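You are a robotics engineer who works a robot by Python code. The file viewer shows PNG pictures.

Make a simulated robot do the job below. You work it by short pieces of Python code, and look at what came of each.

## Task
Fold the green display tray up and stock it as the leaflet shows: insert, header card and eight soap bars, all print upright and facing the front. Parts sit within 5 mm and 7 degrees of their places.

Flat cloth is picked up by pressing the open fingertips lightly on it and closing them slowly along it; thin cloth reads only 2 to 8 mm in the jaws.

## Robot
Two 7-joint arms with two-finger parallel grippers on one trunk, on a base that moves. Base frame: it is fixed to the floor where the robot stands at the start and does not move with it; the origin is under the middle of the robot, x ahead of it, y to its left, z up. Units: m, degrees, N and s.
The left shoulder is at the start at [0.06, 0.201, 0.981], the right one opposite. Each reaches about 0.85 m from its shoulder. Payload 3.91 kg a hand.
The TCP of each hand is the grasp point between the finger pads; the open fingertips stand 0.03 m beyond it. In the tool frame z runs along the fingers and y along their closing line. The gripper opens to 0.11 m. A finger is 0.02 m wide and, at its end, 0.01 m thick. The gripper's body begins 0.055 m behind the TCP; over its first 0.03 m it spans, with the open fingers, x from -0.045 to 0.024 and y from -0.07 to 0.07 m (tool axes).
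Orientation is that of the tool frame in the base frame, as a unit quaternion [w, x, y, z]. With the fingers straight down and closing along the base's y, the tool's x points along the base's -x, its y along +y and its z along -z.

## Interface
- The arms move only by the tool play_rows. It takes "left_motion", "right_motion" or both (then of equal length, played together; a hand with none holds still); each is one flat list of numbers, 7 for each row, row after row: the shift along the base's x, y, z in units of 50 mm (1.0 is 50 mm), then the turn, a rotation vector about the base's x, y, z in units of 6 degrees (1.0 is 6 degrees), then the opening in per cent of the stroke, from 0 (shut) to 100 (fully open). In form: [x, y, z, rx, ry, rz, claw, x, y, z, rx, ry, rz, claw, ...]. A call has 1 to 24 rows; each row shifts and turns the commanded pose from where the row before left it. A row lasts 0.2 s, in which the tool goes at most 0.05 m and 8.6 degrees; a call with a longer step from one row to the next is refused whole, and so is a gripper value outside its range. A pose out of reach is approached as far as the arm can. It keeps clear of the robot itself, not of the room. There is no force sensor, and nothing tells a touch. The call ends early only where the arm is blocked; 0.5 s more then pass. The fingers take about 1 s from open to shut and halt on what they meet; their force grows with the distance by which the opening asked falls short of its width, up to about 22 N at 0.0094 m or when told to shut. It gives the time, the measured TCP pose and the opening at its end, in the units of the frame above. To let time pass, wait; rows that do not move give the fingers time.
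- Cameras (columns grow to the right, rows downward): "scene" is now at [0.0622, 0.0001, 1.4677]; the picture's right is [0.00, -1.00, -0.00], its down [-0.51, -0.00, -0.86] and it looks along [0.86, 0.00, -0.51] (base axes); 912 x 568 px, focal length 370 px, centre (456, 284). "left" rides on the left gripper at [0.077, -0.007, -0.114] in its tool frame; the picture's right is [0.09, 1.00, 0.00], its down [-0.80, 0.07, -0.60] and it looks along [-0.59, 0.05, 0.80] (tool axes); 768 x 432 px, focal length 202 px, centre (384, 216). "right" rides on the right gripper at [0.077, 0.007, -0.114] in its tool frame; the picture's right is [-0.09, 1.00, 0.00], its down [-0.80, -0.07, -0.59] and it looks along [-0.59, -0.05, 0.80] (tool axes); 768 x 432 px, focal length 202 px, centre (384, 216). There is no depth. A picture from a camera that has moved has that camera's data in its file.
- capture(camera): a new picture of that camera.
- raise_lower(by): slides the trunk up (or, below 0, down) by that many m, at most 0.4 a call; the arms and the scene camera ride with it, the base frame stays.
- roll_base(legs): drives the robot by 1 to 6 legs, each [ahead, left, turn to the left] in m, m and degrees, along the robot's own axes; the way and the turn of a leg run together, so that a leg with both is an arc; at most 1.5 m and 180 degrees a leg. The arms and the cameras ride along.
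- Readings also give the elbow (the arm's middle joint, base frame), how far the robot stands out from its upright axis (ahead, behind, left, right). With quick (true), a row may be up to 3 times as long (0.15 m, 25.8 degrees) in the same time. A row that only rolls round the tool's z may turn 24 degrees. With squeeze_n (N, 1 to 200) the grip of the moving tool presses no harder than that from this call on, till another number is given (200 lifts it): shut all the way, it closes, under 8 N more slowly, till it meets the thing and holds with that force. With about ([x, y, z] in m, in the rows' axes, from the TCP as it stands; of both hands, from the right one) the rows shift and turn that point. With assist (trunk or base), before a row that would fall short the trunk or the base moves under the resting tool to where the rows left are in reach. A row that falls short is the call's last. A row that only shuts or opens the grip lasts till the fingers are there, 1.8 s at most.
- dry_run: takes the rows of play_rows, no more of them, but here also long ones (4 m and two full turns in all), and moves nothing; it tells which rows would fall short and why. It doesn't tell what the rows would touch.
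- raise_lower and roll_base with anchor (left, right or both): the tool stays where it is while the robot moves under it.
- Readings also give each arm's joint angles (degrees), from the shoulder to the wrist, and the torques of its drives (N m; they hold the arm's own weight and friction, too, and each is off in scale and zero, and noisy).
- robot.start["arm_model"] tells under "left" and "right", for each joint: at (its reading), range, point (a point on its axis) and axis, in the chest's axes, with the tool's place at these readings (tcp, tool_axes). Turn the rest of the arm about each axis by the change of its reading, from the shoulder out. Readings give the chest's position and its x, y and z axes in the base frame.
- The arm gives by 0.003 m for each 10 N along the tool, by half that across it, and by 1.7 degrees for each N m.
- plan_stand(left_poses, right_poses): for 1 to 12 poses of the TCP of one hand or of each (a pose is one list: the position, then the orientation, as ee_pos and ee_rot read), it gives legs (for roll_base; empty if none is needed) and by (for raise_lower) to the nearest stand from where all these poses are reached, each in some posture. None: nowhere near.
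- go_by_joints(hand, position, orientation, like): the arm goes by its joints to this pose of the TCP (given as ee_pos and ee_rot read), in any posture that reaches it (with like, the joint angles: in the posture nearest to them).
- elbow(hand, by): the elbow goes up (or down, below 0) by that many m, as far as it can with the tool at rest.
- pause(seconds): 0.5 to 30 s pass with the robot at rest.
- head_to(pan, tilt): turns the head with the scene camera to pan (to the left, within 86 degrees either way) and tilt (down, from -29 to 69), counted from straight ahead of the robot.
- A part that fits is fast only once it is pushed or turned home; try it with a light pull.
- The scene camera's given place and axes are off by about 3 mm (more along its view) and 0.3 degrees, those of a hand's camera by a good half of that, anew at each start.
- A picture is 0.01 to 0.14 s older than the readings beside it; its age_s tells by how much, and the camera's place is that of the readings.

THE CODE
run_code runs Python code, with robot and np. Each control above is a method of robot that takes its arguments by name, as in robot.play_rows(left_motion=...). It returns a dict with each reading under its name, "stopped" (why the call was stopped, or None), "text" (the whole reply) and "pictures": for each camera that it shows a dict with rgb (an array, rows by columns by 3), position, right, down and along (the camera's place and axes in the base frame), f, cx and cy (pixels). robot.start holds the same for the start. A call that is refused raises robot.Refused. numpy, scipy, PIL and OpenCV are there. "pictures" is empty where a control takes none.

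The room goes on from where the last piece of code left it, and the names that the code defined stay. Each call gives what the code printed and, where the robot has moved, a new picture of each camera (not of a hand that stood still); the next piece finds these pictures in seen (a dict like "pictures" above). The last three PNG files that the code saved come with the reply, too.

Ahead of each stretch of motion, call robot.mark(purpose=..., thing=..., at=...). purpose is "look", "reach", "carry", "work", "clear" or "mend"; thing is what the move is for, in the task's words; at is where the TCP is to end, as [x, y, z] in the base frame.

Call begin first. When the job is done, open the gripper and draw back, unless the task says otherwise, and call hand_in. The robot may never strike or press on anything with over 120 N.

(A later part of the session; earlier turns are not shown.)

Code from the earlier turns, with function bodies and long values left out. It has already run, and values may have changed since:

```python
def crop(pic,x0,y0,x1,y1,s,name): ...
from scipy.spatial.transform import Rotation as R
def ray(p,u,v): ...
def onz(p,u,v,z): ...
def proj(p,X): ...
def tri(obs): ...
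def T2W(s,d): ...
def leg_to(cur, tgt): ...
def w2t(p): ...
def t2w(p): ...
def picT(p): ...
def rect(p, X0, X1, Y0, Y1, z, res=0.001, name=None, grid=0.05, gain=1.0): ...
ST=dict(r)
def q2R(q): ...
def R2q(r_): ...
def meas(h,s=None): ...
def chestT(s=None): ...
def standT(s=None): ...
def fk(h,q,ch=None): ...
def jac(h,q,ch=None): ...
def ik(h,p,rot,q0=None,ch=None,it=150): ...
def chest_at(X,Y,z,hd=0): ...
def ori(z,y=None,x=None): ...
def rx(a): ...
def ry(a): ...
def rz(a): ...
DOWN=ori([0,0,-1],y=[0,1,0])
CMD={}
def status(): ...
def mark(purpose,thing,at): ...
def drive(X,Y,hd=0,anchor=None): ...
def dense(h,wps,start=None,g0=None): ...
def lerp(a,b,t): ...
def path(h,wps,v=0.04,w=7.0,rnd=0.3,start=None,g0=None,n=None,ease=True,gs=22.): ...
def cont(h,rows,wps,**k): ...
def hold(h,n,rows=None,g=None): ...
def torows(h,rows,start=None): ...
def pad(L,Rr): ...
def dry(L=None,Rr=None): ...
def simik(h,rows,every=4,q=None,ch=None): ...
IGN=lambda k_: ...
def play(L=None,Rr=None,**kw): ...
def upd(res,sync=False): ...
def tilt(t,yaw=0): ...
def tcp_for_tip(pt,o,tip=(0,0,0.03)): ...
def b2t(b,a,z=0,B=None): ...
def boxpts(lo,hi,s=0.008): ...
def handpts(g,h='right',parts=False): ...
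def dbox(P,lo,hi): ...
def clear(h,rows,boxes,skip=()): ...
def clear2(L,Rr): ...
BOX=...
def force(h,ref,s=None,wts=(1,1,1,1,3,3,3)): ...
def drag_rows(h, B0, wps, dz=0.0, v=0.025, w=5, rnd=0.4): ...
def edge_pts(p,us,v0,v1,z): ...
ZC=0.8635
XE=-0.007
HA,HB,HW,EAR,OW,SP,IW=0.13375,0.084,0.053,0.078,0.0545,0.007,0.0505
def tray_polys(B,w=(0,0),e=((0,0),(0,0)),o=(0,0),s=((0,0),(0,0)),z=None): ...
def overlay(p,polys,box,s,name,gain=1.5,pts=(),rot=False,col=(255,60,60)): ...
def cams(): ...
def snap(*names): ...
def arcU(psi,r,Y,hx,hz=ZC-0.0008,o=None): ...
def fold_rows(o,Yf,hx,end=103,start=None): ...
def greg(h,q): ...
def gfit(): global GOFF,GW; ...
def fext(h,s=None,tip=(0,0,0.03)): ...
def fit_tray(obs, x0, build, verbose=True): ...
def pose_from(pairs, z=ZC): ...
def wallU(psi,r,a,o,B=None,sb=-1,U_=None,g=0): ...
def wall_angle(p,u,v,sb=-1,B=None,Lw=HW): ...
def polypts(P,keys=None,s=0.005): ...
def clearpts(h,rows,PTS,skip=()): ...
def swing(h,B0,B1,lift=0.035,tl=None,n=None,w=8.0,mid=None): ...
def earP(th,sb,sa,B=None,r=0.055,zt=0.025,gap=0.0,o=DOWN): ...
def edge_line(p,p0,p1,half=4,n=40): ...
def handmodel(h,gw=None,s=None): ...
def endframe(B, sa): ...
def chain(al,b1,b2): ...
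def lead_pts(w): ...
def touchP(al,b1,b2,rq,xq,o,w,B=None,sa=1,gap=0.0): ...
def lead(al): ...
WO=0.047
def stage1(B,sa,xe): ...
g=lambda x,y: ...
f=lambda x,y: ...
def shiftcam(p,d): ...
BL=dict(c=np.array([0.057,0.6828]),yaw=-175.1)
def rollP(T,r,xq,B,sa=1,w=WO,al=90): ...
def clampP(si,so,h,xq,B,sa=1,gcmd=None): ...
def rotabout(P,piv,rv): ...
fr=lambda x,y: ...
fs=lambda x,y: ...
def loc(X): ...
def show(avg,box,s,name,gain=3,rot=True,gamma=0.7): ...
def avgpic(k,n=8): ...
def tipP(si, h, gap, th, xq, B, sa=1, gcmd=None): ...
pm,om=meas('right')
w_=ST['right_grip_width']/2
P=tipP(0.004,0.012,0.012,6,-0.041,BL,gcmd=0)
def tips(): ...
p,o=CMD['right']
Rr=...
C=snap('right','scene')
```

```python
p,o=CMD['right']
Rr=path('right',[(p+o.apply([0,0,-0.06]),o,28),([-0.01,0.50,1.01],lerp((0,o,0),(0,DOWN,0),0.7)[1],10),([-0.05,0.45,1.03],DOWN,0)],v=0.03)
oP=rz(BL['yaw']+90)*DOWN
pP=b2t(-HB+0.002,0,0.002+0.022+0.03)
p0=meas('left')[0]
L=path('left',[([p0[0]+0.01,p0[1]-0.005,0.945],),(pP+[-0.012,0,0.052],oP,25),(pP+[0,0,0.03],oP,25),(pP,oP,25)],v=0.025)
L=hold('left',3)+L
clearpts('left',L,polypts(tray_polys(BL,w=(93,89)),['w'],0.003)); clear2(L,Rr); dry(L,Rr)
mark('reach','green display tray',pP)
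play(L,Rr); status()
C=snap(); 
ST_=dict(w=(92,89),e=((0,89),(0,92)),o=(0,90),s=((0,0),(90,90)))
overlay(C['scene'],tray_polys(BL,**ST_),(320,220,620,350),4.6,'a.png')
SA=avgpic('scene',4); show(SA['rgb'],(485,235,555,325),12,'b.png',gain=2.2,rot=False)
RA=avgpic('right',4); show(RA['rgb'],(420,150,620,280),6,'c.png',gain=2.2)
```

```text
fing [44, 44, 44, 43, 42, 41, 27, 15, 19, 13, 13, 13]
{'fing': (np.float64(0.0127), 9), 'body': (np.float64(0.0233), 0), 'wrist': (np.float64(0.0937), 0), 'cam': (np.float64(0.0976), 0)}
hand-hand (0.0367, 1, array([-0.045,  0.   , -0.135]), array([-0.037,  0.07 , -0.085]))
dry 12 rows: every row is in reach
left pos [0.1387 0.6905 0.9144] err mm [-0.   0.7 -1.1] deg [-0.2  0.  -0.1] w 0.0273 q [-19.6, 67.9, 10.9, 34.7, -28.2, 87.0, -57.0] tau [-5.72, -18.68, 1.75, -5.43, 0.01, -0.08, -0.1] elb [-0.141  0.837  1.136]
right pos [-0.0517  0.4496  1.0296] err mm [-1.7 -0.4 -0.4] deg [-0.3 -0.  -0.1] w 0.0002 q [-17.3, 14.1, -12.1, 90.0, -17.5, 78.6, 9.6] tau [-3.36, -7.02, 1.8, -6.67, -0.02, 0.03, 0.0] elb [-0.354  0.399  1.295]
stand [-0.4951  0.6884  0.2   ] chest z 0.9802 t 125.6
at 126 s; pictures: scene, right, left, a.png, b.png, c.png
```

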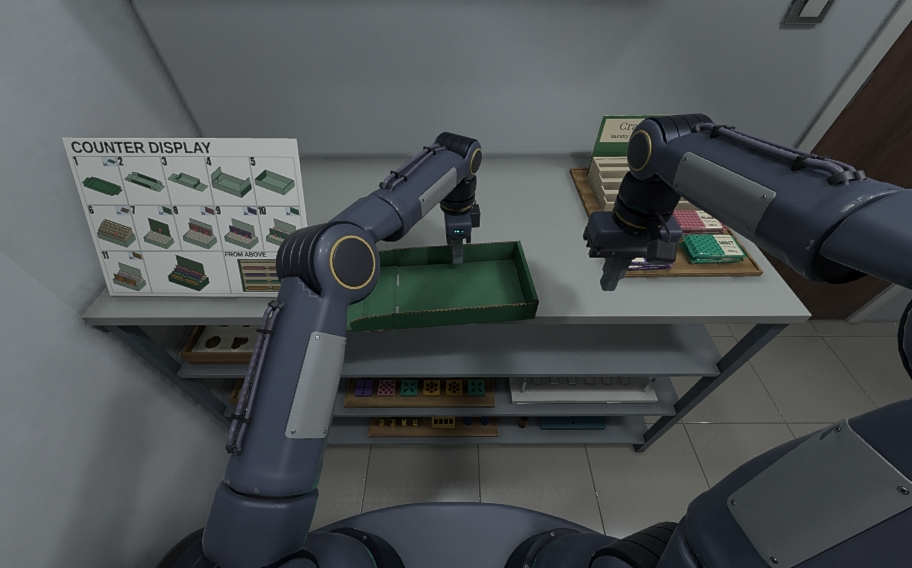

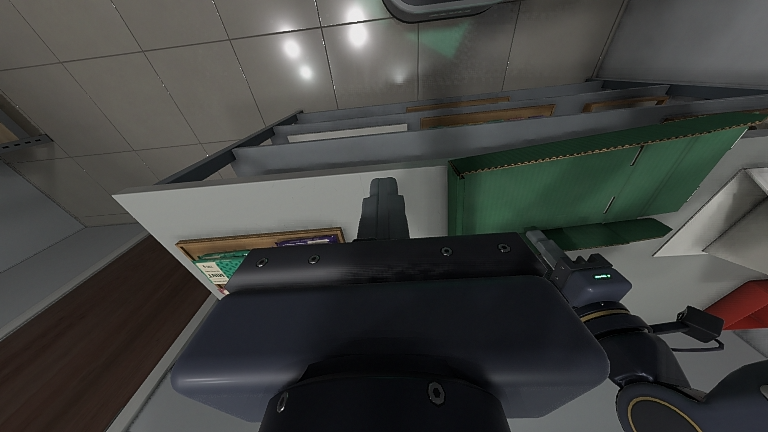

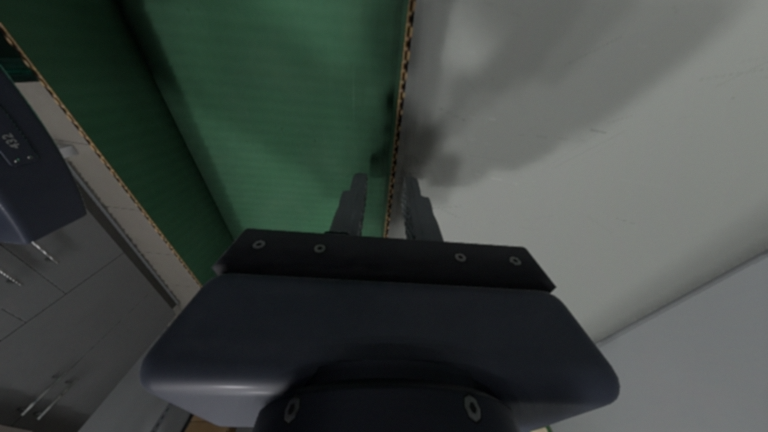

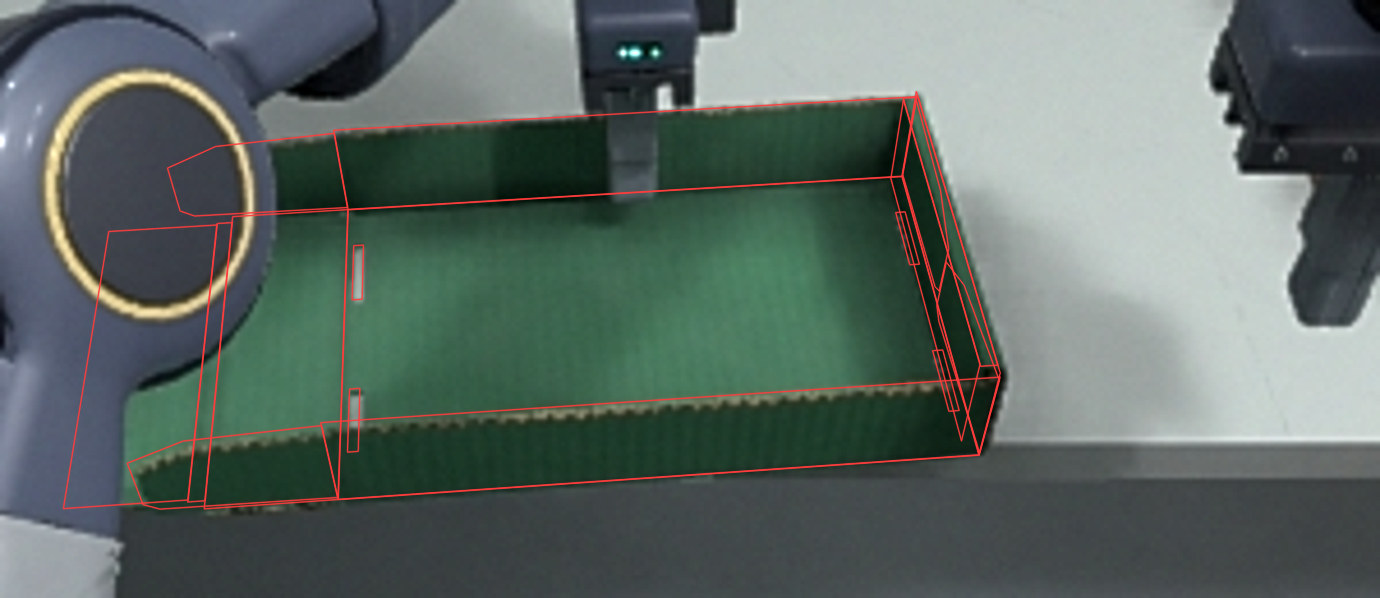

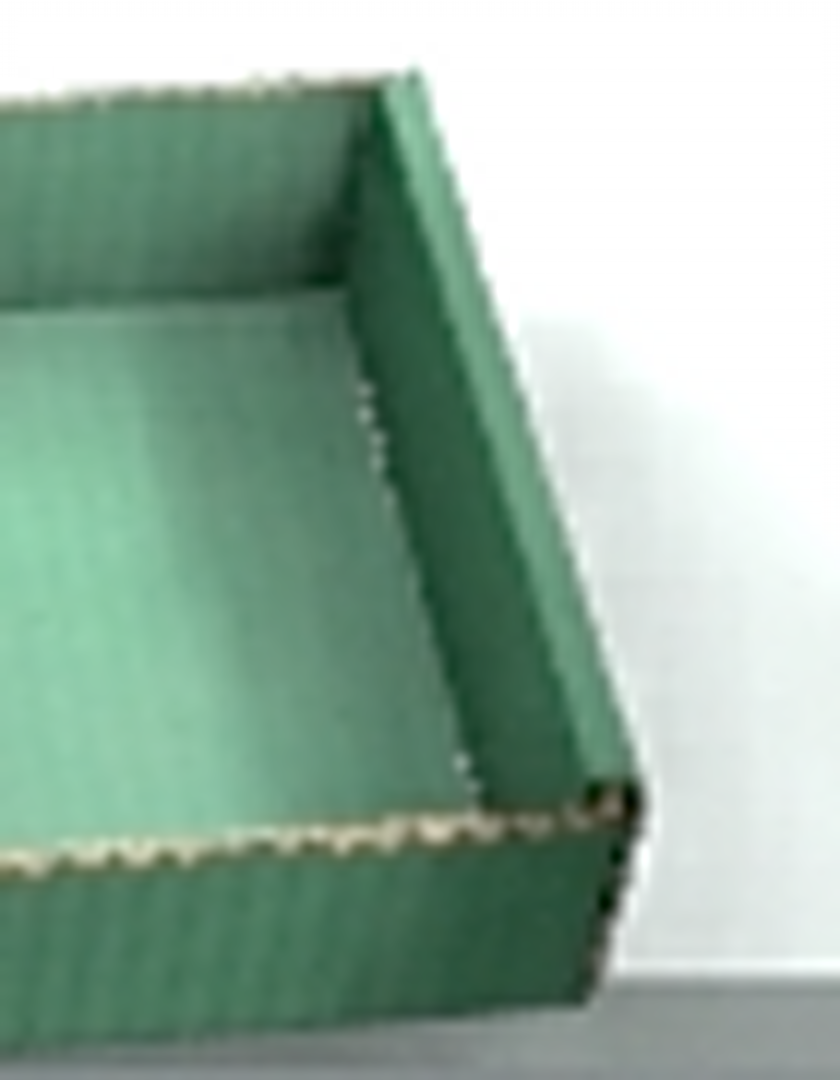

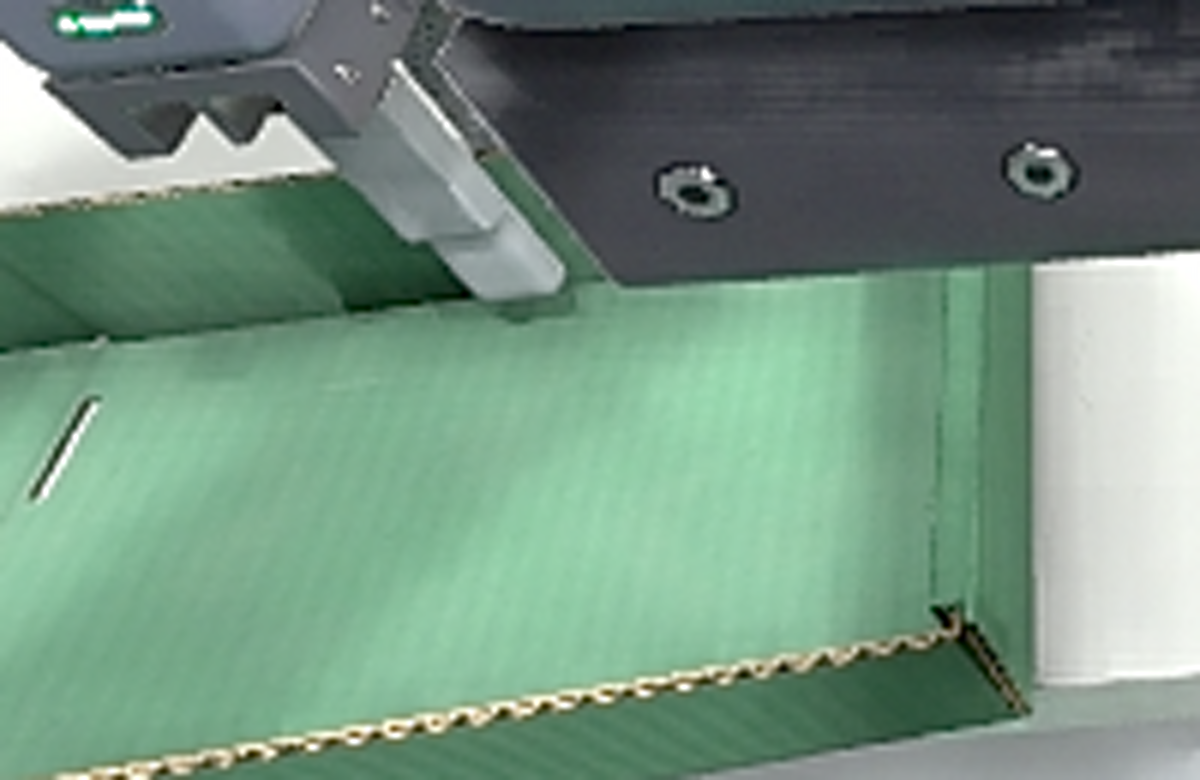

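```python
play(hold('left',1,g=0))
BL=dict(c=np.array([0.0565,0.6828]),yaw=-175.1)
B1=dict(c=np.array([0.049,0.68]),yaw=0.0)
L=swing('left',BL,B1,0.035,w=8.4)
print(len(L)); clear2(L,None); dry(L)
mark('carry','green display tray',L[-1][0])
play(L); status(); print(fext('left'))
BL=dict(B1); C=snap()
ST_=dict(w=(90,89),e=((0,90),(0,90)),o=(0,90),s=((0,0),(90,90)))
overlay(C['scene'],tray_polys(BL,**ST_),(320,220,620,350),4.6,'a.png')
overlay(shiftcam(C['right'],[-0.0035,0,0]),tray_polys(BL,**ST_),(370,100,720,280),4,'c.png',rot=True,gain=2)
```

```text
24
hand-hand (0.0609, 22, array([ 0.102, -0.022, -0.142]), array([-0.037,  0.07 , -0.055]))
dry 24 rows: every row is in reach
left pos [-0.0341  0.6789  0.9138] err mm [-0.6 -1.1 -1.7] deg [ 0.2 -0.2  0.3] w 0.0022 q [-46.0, 43.5, -21.4, 86.8, -3.6, 61.5, 120.9] tau [-4.2, -12.47, 0.38, -5.52, -0.05, 0.04, -0.05] elb [-0.272  0.819  1.27 ]
right pos [-0.0516  0.4496  1.0294] err mm [-1.6 -0.4 -0.6] deg [-0.3 -0.  -0.1] w 0.0002 q [-17.3, 14.2, -12.1, 90.0, -17.5, 78.4, 9.5] tau [-3.74, -7.8, 2.0, -6.22, 0.0, 0.0, -0.01] elb [-0.353  0.401  1.299]
stand [-0.4951  0.6884  0.2   ] chest z 0.9804 t 131.9
[ 0.2 -0.3 -0.5]
at 132 s; pictures: scene, left, a.png, c.png
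```

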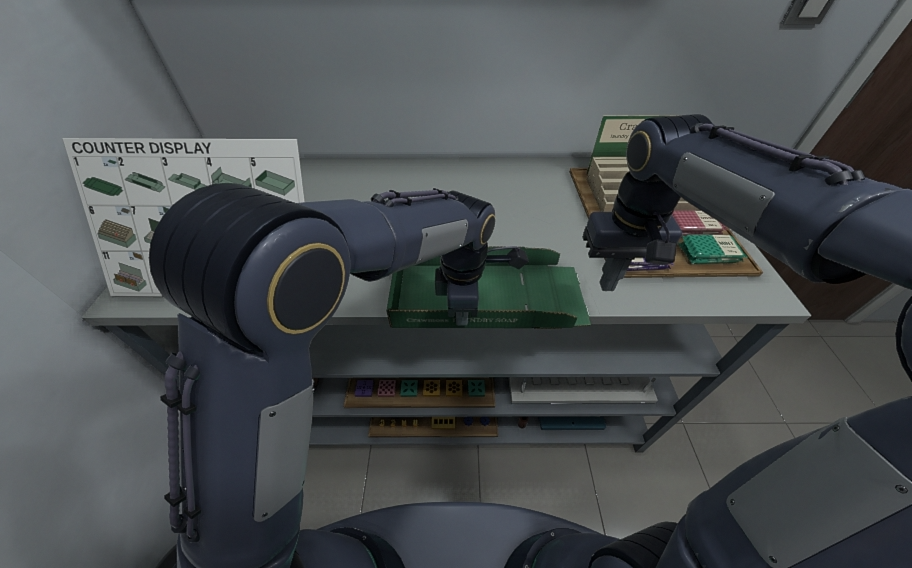

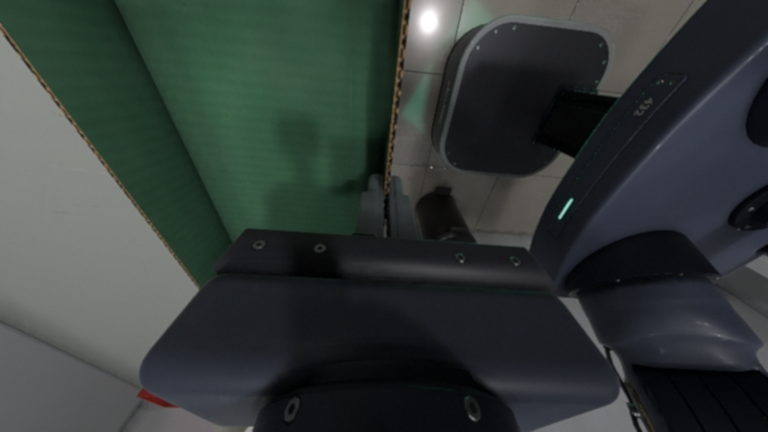

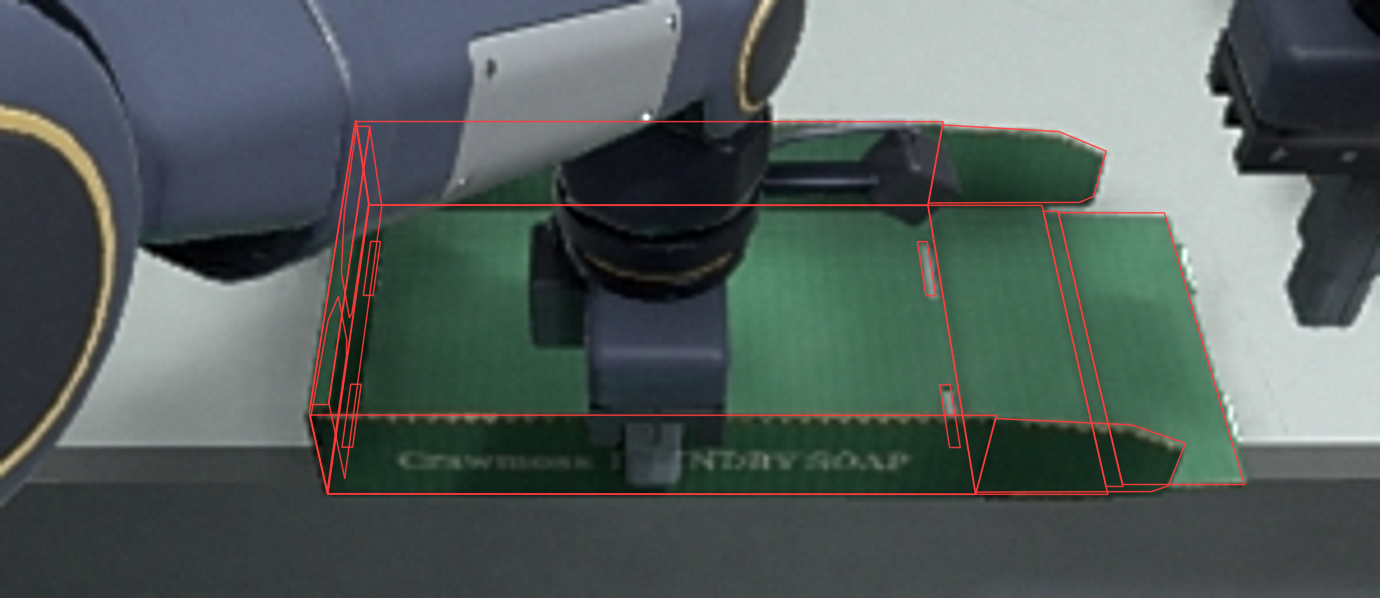

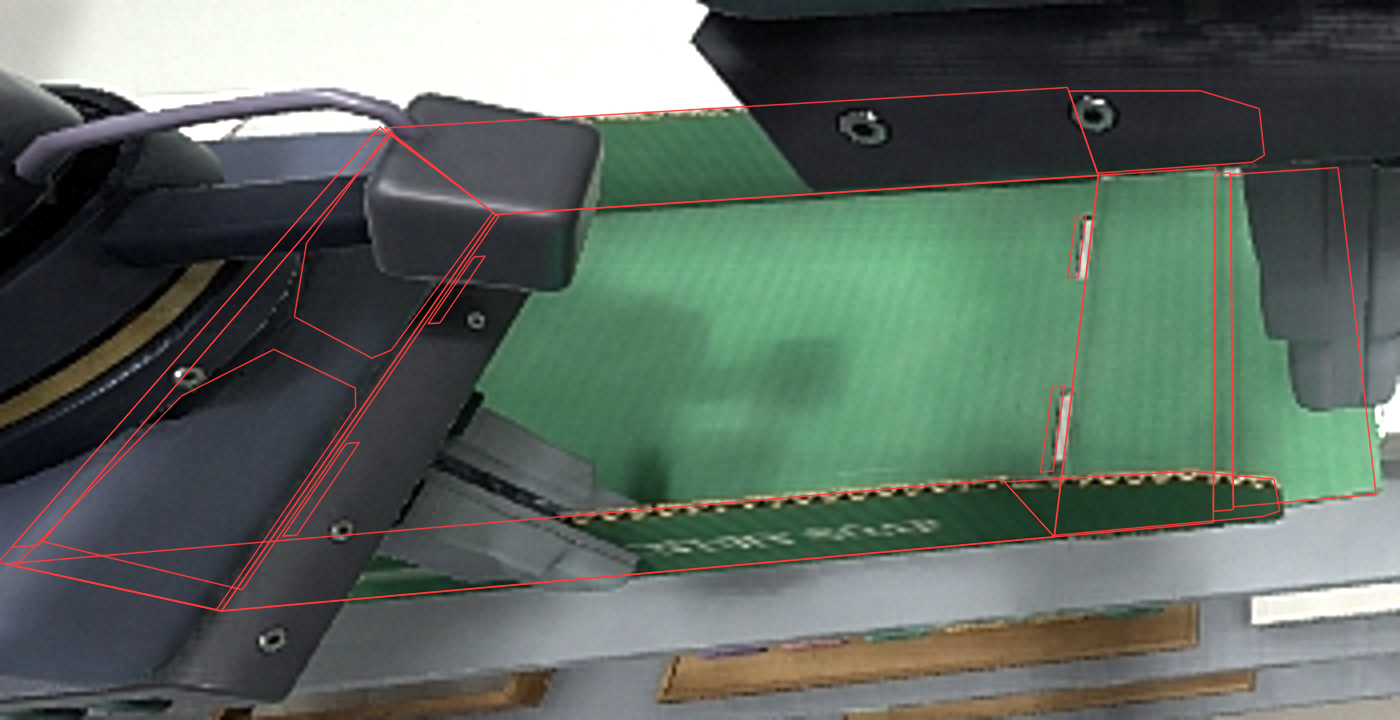

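```python
BL=dict(c=np.array([0.048,0.679]),yaw=-0.2)
p0,o0=CMD['left']; pH=np.array([0.052,0.738,ZC+0.03])
first=hold('left',1,g=25)
L=path('left',[(p0+[0,0,0.048],lerp((0,o0,0),(0,DOWN,0),0.06)[1],25),([0.02,0.715,0.968],lerp((0,o0,0),(0,DOWN,0),0.6)[1],40),(pH+[0,-0.004,0.035],DOWN,55),(pH+[0,0,0.008],DOWN,55)],g0=25,v=0.03,w=8,rnd=0.3)
L=cont('left',L,[(pH-[0,0,0.011],)],n=3)
e0=earP(0,-1,-1,gap=0.016)
Rr=hold('right',6); Rr=cont('right',Rr,[(e0[0]+[-0.008,0,0.05],),e0],v=0.02)
TP=polypts(tray_polys(BL,**ST_),['w','e','o','s','i'],0.003)
clearpts('left',L,TP); clearpts('right',Rr,TP); clear2(L,Rr); dry(L,Rr)
mark('reach','green display tray',e0[0])
play(first); play(L,Rr); status(); print(fext('left'))
C=snap()
overlay(C['left'],tray_polys(BL,**ST_),(0,0,768,300),1.8,'b.png',rot=True)
LA=avgpic('left',6); show(LA['rgb'],(400,20,620,260),5,'c.png',gain=2.2)
```

```text
fing [11, 16, 18, 19, 19, 22, 27, 33, 39, 47, 40, 34, 25, 20, 19, 18, 18]
{'fing': (np.float64(0.011), 0), 'body': (np.float64(0.0195), 16), 'wrist': (np.float64(0.0875), 16), 'cam': (np.float64(0.074), 16)}
fing [95, 95, 95, 95, 95, 95, 87, 71, 56, 44, 32, 21, 18, 16]
{'fing': (np.float64(0.0163), 13), 'body': (np.float64(0.0571), 13), 'wrist': (np.float64(0.1228), 13), 'cam': (np.float64(0.1467), 13)}
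hand-hand (0.057, 1, array([ 0.102, -0.022, -0.142]), array([-0.03,  0.07, -0.07]))
dry 17 rows: every row is in reach
left pos [0.0527 0.7372 0.8938] err mm [ 0.7 -0.8 11.3] deg [ 0.1 -0.5 -0.1] w 0.0634 q [-22.9, 48.8, -3.2, 73.4, -18.1, 65.7, 29.0] tau [-0.65, -3.41, 0.1, -0.47, -0.05, -0.68, -0.07] elb [-0.199  0.876  1.223]
right pos [-0.0632  0.4932  0.9168] err mm [-0.2  0.1 -1.7] deg [-0.2 -0.1 -0.1] w 0.0002 q [-17.5, 21.2, -11.7, 105.2, -18.8, 57.7, 17.3] tau [-3.51, -8.2, 1.84, -5.67, 0.04, 0.12, -0.05] elb [-0.318  0.415  1.29 ]
stand [-0.4951  0.6884  0.3   ] chest z 0.9816 t 136.5
[-3.3  0.9 24.3]
at 136 s; pictures: scene, right, left, b.png, c.png
```

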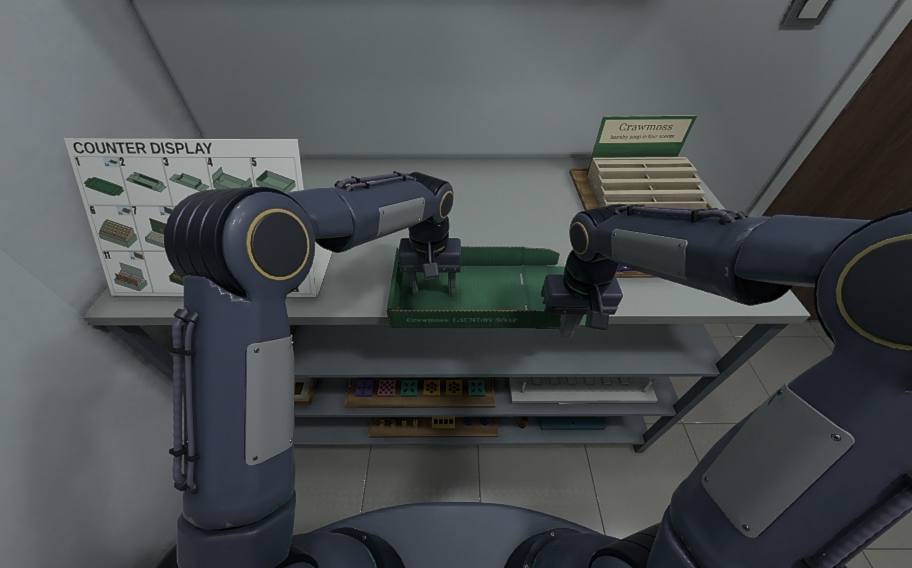

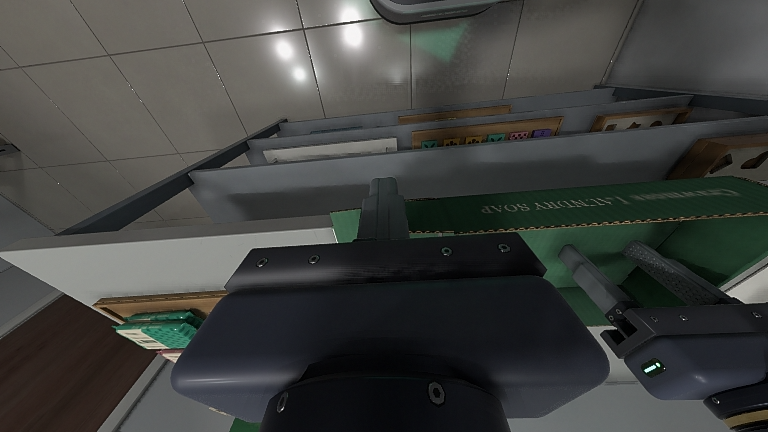

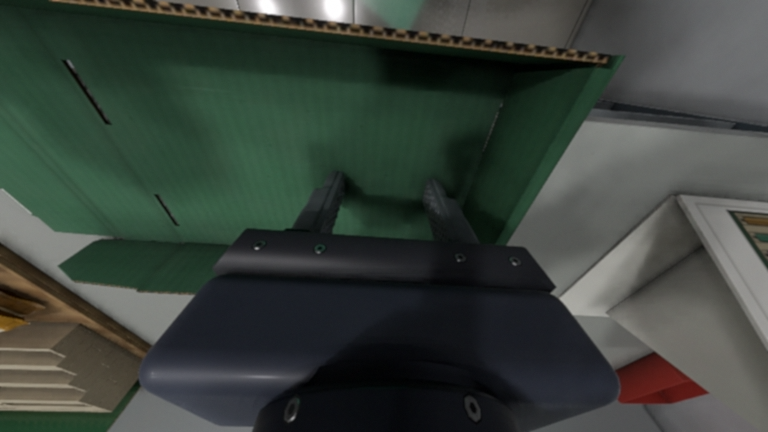

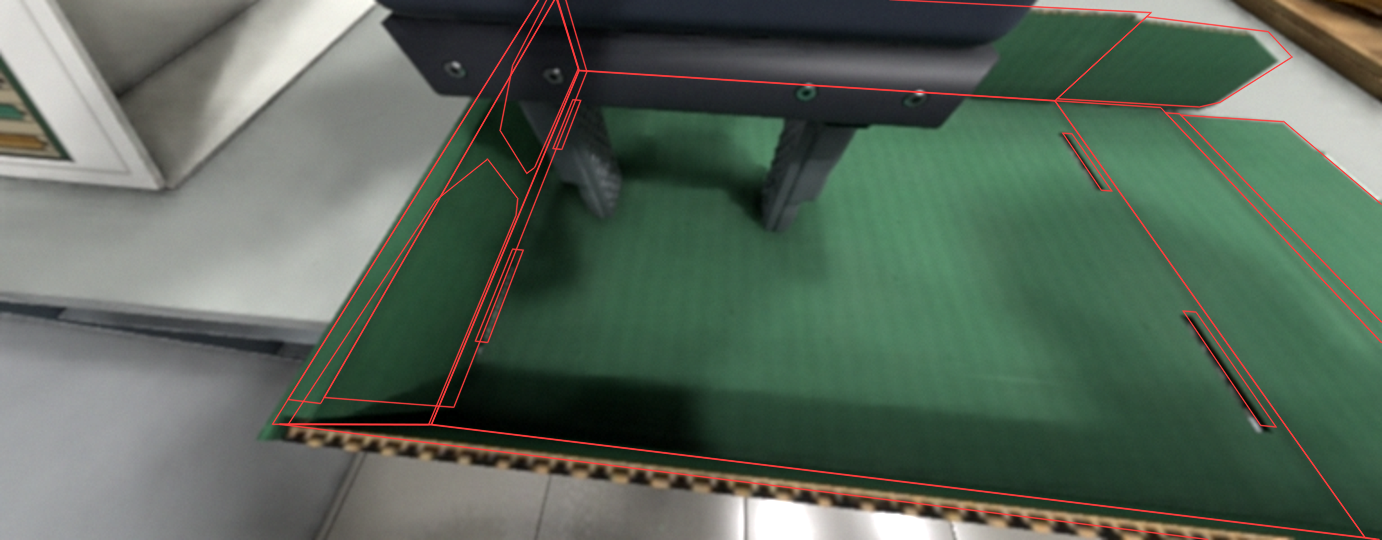

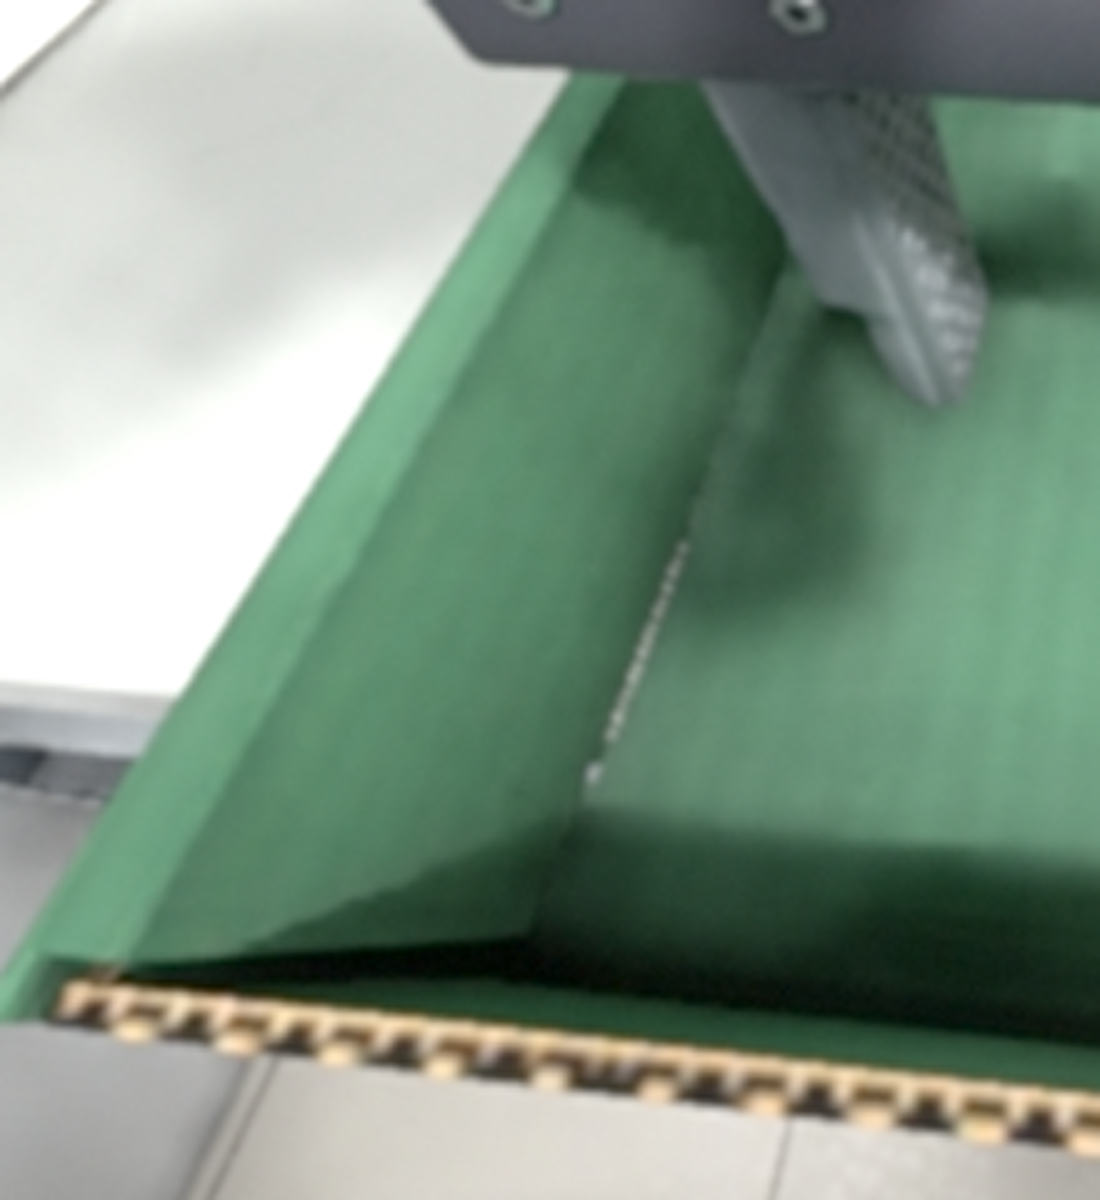

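```python
print(pose_from([(C['left'],66,61,(-0.060,-0.1283)),(C['left'],108,124,(-0.026,-0.1283)),(C['left'],157,195,(0.026,-0.1283)),(C['left'],177,225,(0.060,-0.1283)),(C['left'],501,103,(-0.060,0.1262))]))
BL=dict(c=np.array([0.0475,0.6795]),yaw=-0.2)
A=path('right',[earP(a,-1,-1) for a in (0,15,30,45,60,75,90,105,120,135)],v=0.014,rnd=0.4)
clear2(None,A)
mark('work','green display tray',A[-1][0])
play(Rr=A)
e0=earP(0,1,-1,gap=0.012)
Bk=path('right',[earP(a,-1,-1,r=r_) for a,r_ in ((118,0.056),(100,0.06),(75,0.075))]+[([0.09,0.505,0.965],),(e0[0]+[-0.004,0,0.045],),e0],v=0.022,rnd=0.35)
B=path('right',[earP(a,1,-1) for a in (0,15,30,45,60,75,90,105,120,136)],v=0.014,rnd=0.4,start=Bk[-1][:2],g0=0)
clearpts('right',Bk[3:],polypts(tray_polys(BL,w=(90,89),e=((92,90),(0,90))),['w','e'],0.004)); clear2(None,B); print(len(Bk),len(B))
play(Rr=Bk+B)
Rr=path('right',[earP(a,1,-1,r=r_) for a,r_ in ((118,0.056),(100,0.06),(75,0.075))],v=0.02,rnd=0.4)
play(Rr=Rr); status()
C=snap(); CR=shiftcam(C['right'],[-0.0035,0,0])
ST_=dict(w=(90,89),e=((92,90),(92,90)),o=(0,90),s=((0,0),(90,90)))
overlay(CR,tray_polys(BL,**ST_),(230,0,530,250),4,'c.png',rot=True,gain=2)
RA=avgpic('right',4); show(RA['rgb'],(380,100,470,245),8,'a.png',gain=2.5)
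```

```text
res mm [[0.3, -0.9], [1.0, -0.1], [-1.6, -0.2], [0.2, 0.4], [0.1, 0.8]]
{'c': array([0.0456, 0.6813]), 'yaw': np.float64(0.43097283290098687)}
hand-hand (0.0223, 11, array([-0.007, -0.07 , -0.085]), array([-0.045,  0.07 , -0.055]))
fing [22, 29, 45, 36, 24, 22, 13, 11, 11]
{'fing': (np.float64(0.0105), 7), 'body': (np.float64(0.0571), 8), 'wrist': (np.float64(0.1226), 8), 'cam': (np.float64(0.1194), 0)}
hand-hand (0.022, 11, array([-0.045, -0.07 , -0.085]), array([-0.014,  0.07 , -0.055]))
12 12
left pos [0.0529 0.7372 0.8938] err mm [ 0.9 -0.8 11.3] deg [ 0.1 -0.5 -0.2] w 0.0629 q [-22.9, 48.8, -3.2, 73.4, -18.1, 65.7, 29.0] tau [-1.28, -4.34, 0.0, -0.48, -0.11, -0.68, -0.03] elb [-0.199  0.876  1.224]
right pos [0.0674 0.5179 0.9177] err mm [-0.8  0.1 -0.8] deg [-0.3 -0.  -0.1] w 0.0002 q [-14.3, 41.4, -9.8, 73.7, -14.6, 68.4, 12.8] tau [-5.81, -13.46, 1.46, -6.52, -0.05, 0.07, -0.01] elb [-0.219  0.456  1.24 ]
stand [-0.4951  0.6884  0.3   ] chest z 0.9813 t 145.8
at 146 s; pictures: scene, right, c.png, a.png
```

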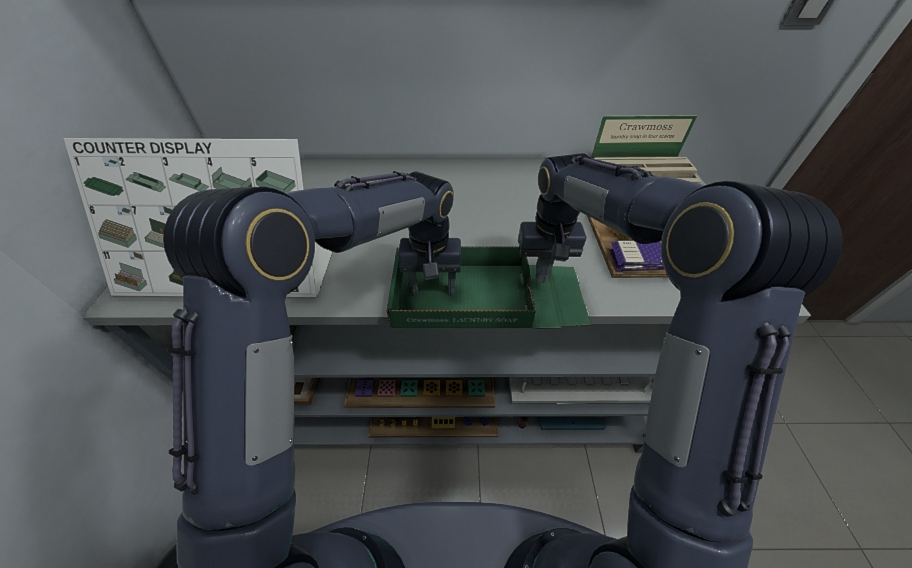

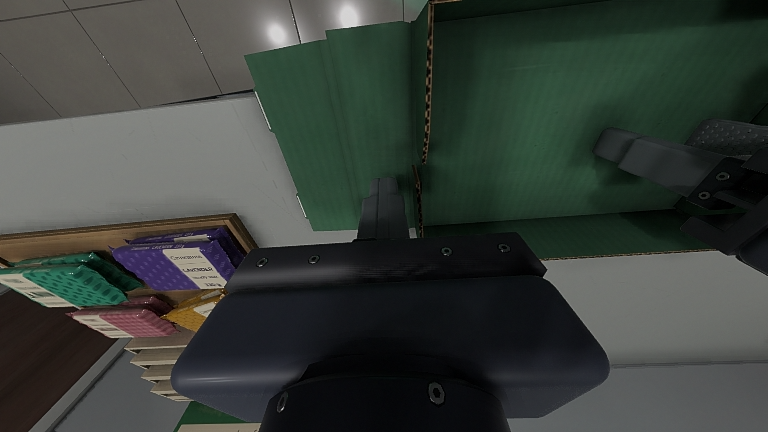

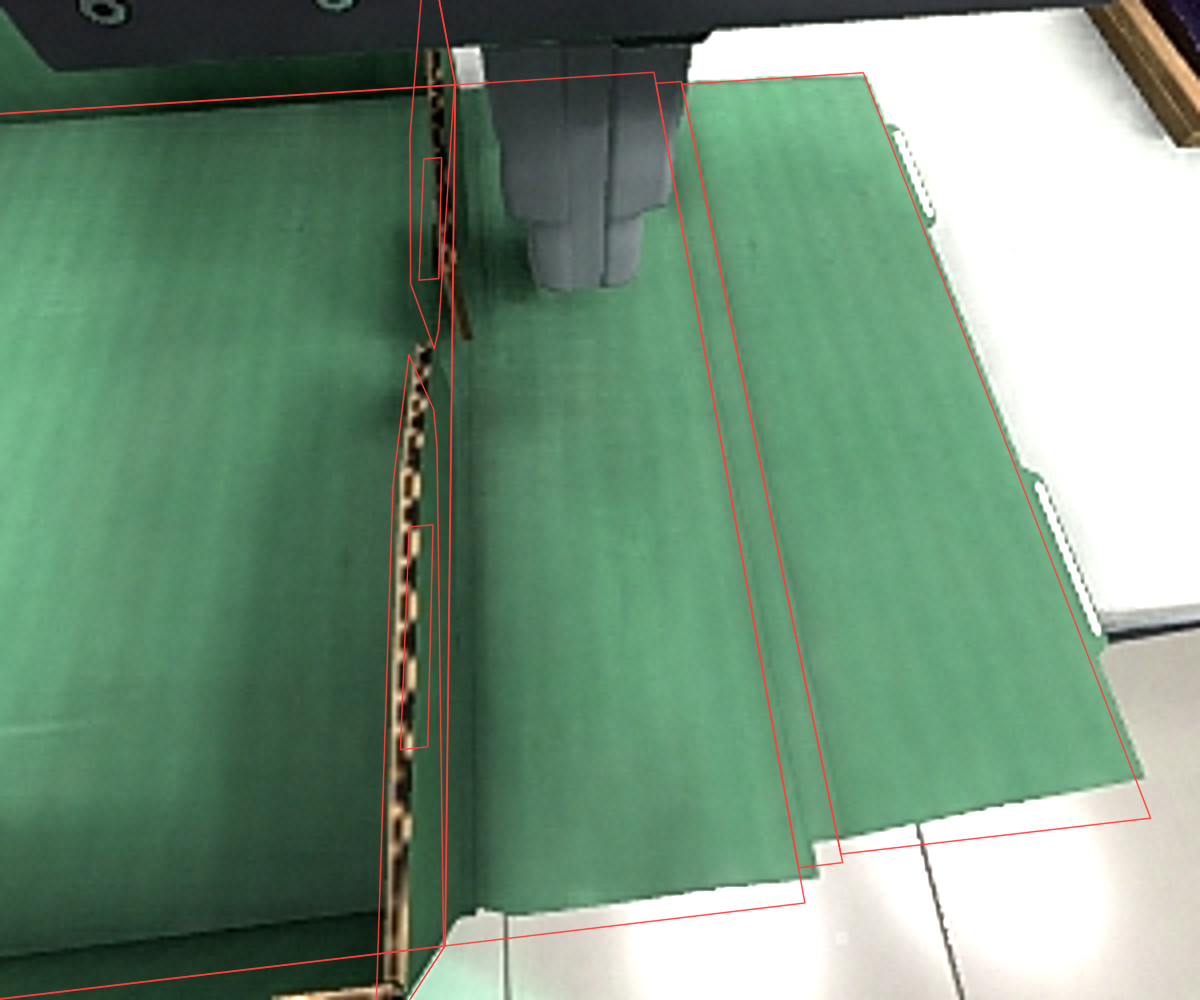

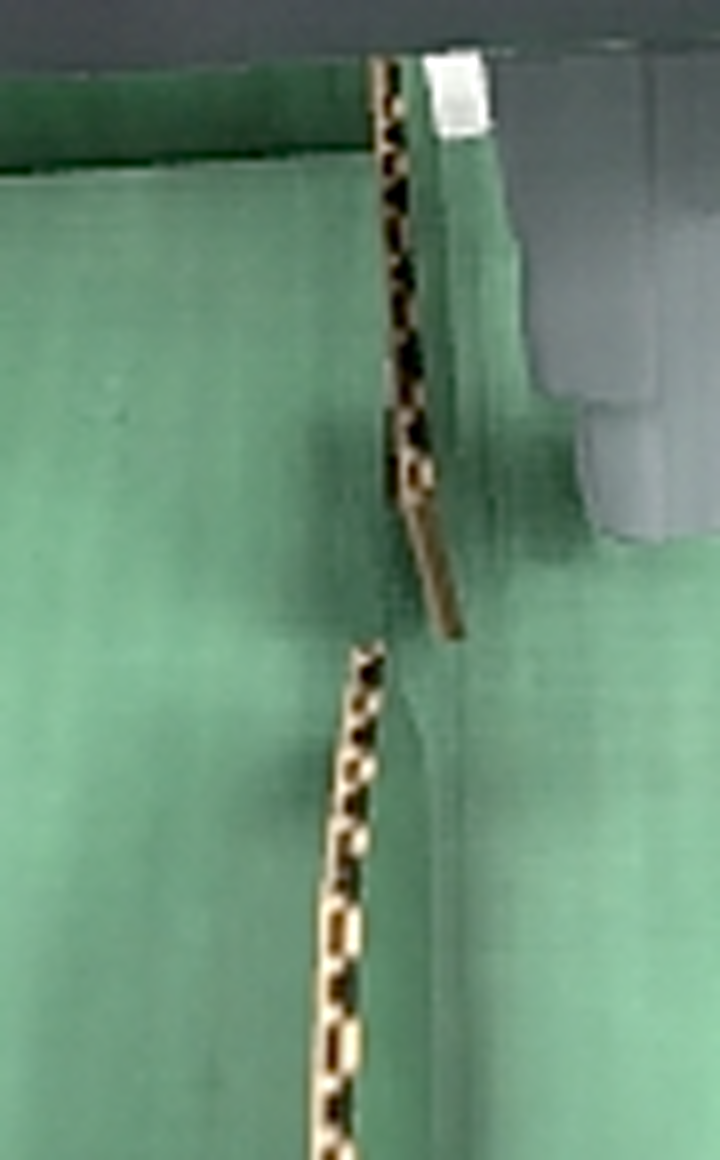

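```python
def stage1(B,sa,xe):
    O,es,ex=endframe(B,sa); x0=(xe-0.0175)-O[0]; wp=[]
    for al,rq,dx,t,yw in [(0,0.034,0.002,44,-10),(8,0.029,0.002,44,-10),(16,0.025,0.001,44,-10),(26,0.022,0.001,44,-10),(38,0.019,0.001,44,-10),(50,0.017,0.001,44,-8),(60,0.018,0.002,42,-4),(68,0.027,0.010,26,-1),(73,0.035,0.021,12,0),(77,0.040,0.031,0,0)]:
        b1,b2=lead(al); P,rc,xc=touchP(al,b1,b2,rq,x0+dx,tilt(t,yw+B['yaw']+(180 if sa==1 else 0)),WO,B,sa)
        print(al,round(al+b1+b2),P[0],'contact r %.3f x %.3f'%(rc,xc)); wp.append(P)
    return wp
wp=stage1(BL,-1,XE)
p0=wp[0][0]; o0=wp[0][1]; gW=wp[0][2]
A=path('right',[([0.02,0.47,0.935],tilt(12,-5),gW),([-0.09,0.43,0.905],tilt(38,-10),gW),(p0+[-0.04,0,-0.002],o0),(p0+[-0.014,0,-0.010],),(p0+[0,0,-0.007],)],v=0.025,w=5,rnd=0.35)
TP=polypts(tray_polys(BL,**ST_),None,0.003)
clearpts('right',A,TP); clear('right',A,{k:BOX[k] for k in ('table','wood')})
B=path('right',wp,v=0.011,w=4.5,start=A[-1][:2],g0=gW); print(len(B)); dry(Rr=A+B)
mark('reach','green display tray',A[-1][0])
play(Rr=A)
mark('work','green display tray',B[-1][0])
play(Rr=B); status(); print(fext('left'),fext('right'))
C=snap(); CR=shiftcam(C['right'],[-0.0035,0,0])
ST_=dict(w=(90,89),e=((92,90),(89,90)),o=(85,90),s=((8,7),(90,90)))
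overlay(CR,tray_polys(BL,**ST_),(350,60,520,250),5,'c.png',rot=True,gain=2.5)
overlay(C['scene'],tray_polys(BL,**ST_),(470,215,590,335),9,'a.png',gain=2)
overlay(C['left'],tray_polys(BL,**ST_),(0,0,400,300),3,'b.png',rot=True)
```

```text
0 0 [-0.0493  0.42    0.8607] contact r 0.033 x -0.077
8 15 [-0.0493  0.4206  0.8785] contact r 0.034 x -0.077
16 30 [-0.0503  0.4247  0.8969] contact r 0.035 x -0.078
26 44 [-0.0502  0.4327  0.9146] contact r 0.036 x -0.078
38 58 [-0.0502  0.4463  0.932 ] contact r 0.037 x -0.078
50 72 [-0.0491  0.463   0.9458] contact r 0.038 x -0.078
60 84 [-0.0451  0.4781  0.9564] contact r 0.042 x -0.077
68 94 [-0.0284  0.4907  0.9741] contact r 0.023 x -0.071
73 100 [-0.0099  0.4999  0.9858] contact r 0.033 x -0.060
77 105 [0.0064 0.5085 0.9917] contact r 0.040 x -0.033
fing [23, 32, 37, 36, 31, 26, 22, 27, 30, 24, 27, 15, 4]
{'fing': (np.float64(0.0043), 12), 'body': (np.float64(0.0474), 12), 'wrist': (np.float64(0.1101), 12), 'cam': (np.float64(0.1101), 0)}
{('table', 'fing'): (0.0108, 12)}
22
dry 35 rows: every row is in reach
left pos [0.0527 0.7375 0.8934] err mm [ 0.7 -0.5 10.9] deg [ 0.  -0.3  0. ] w 0.0623 q [-22.8, 48.9, -3.2, 73.2, -18.0, 66.0, 29.0] tau [-1.11, -4.66, -0.01, 0.46, 0.05, -0.37, -0.08] elb [-0.199  0.879  1.223]
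right pos [0.0048 0.5087 0.9921] err mm [-1.5  0.2  0.4] deg [-0.3 -0.2  0.2] w 0.0463 q [-19.6, 27.2, -10.9, 82.8, -15.8, 74.3, 14.6] tau [-4.94, -10.75, 1.89, -5.97, 0.11, -0.19, 0.05] elb [-0.288  0.434  1.283]
stand [-0.4951  0.6884  0.2   ] chest z 0.9814 t 153.8
[-1.4  0.4 22.2] [-0.6 -0.9 -0.4]
at 154 s; pictures: scene, right, c.png, a.png, b.png
```

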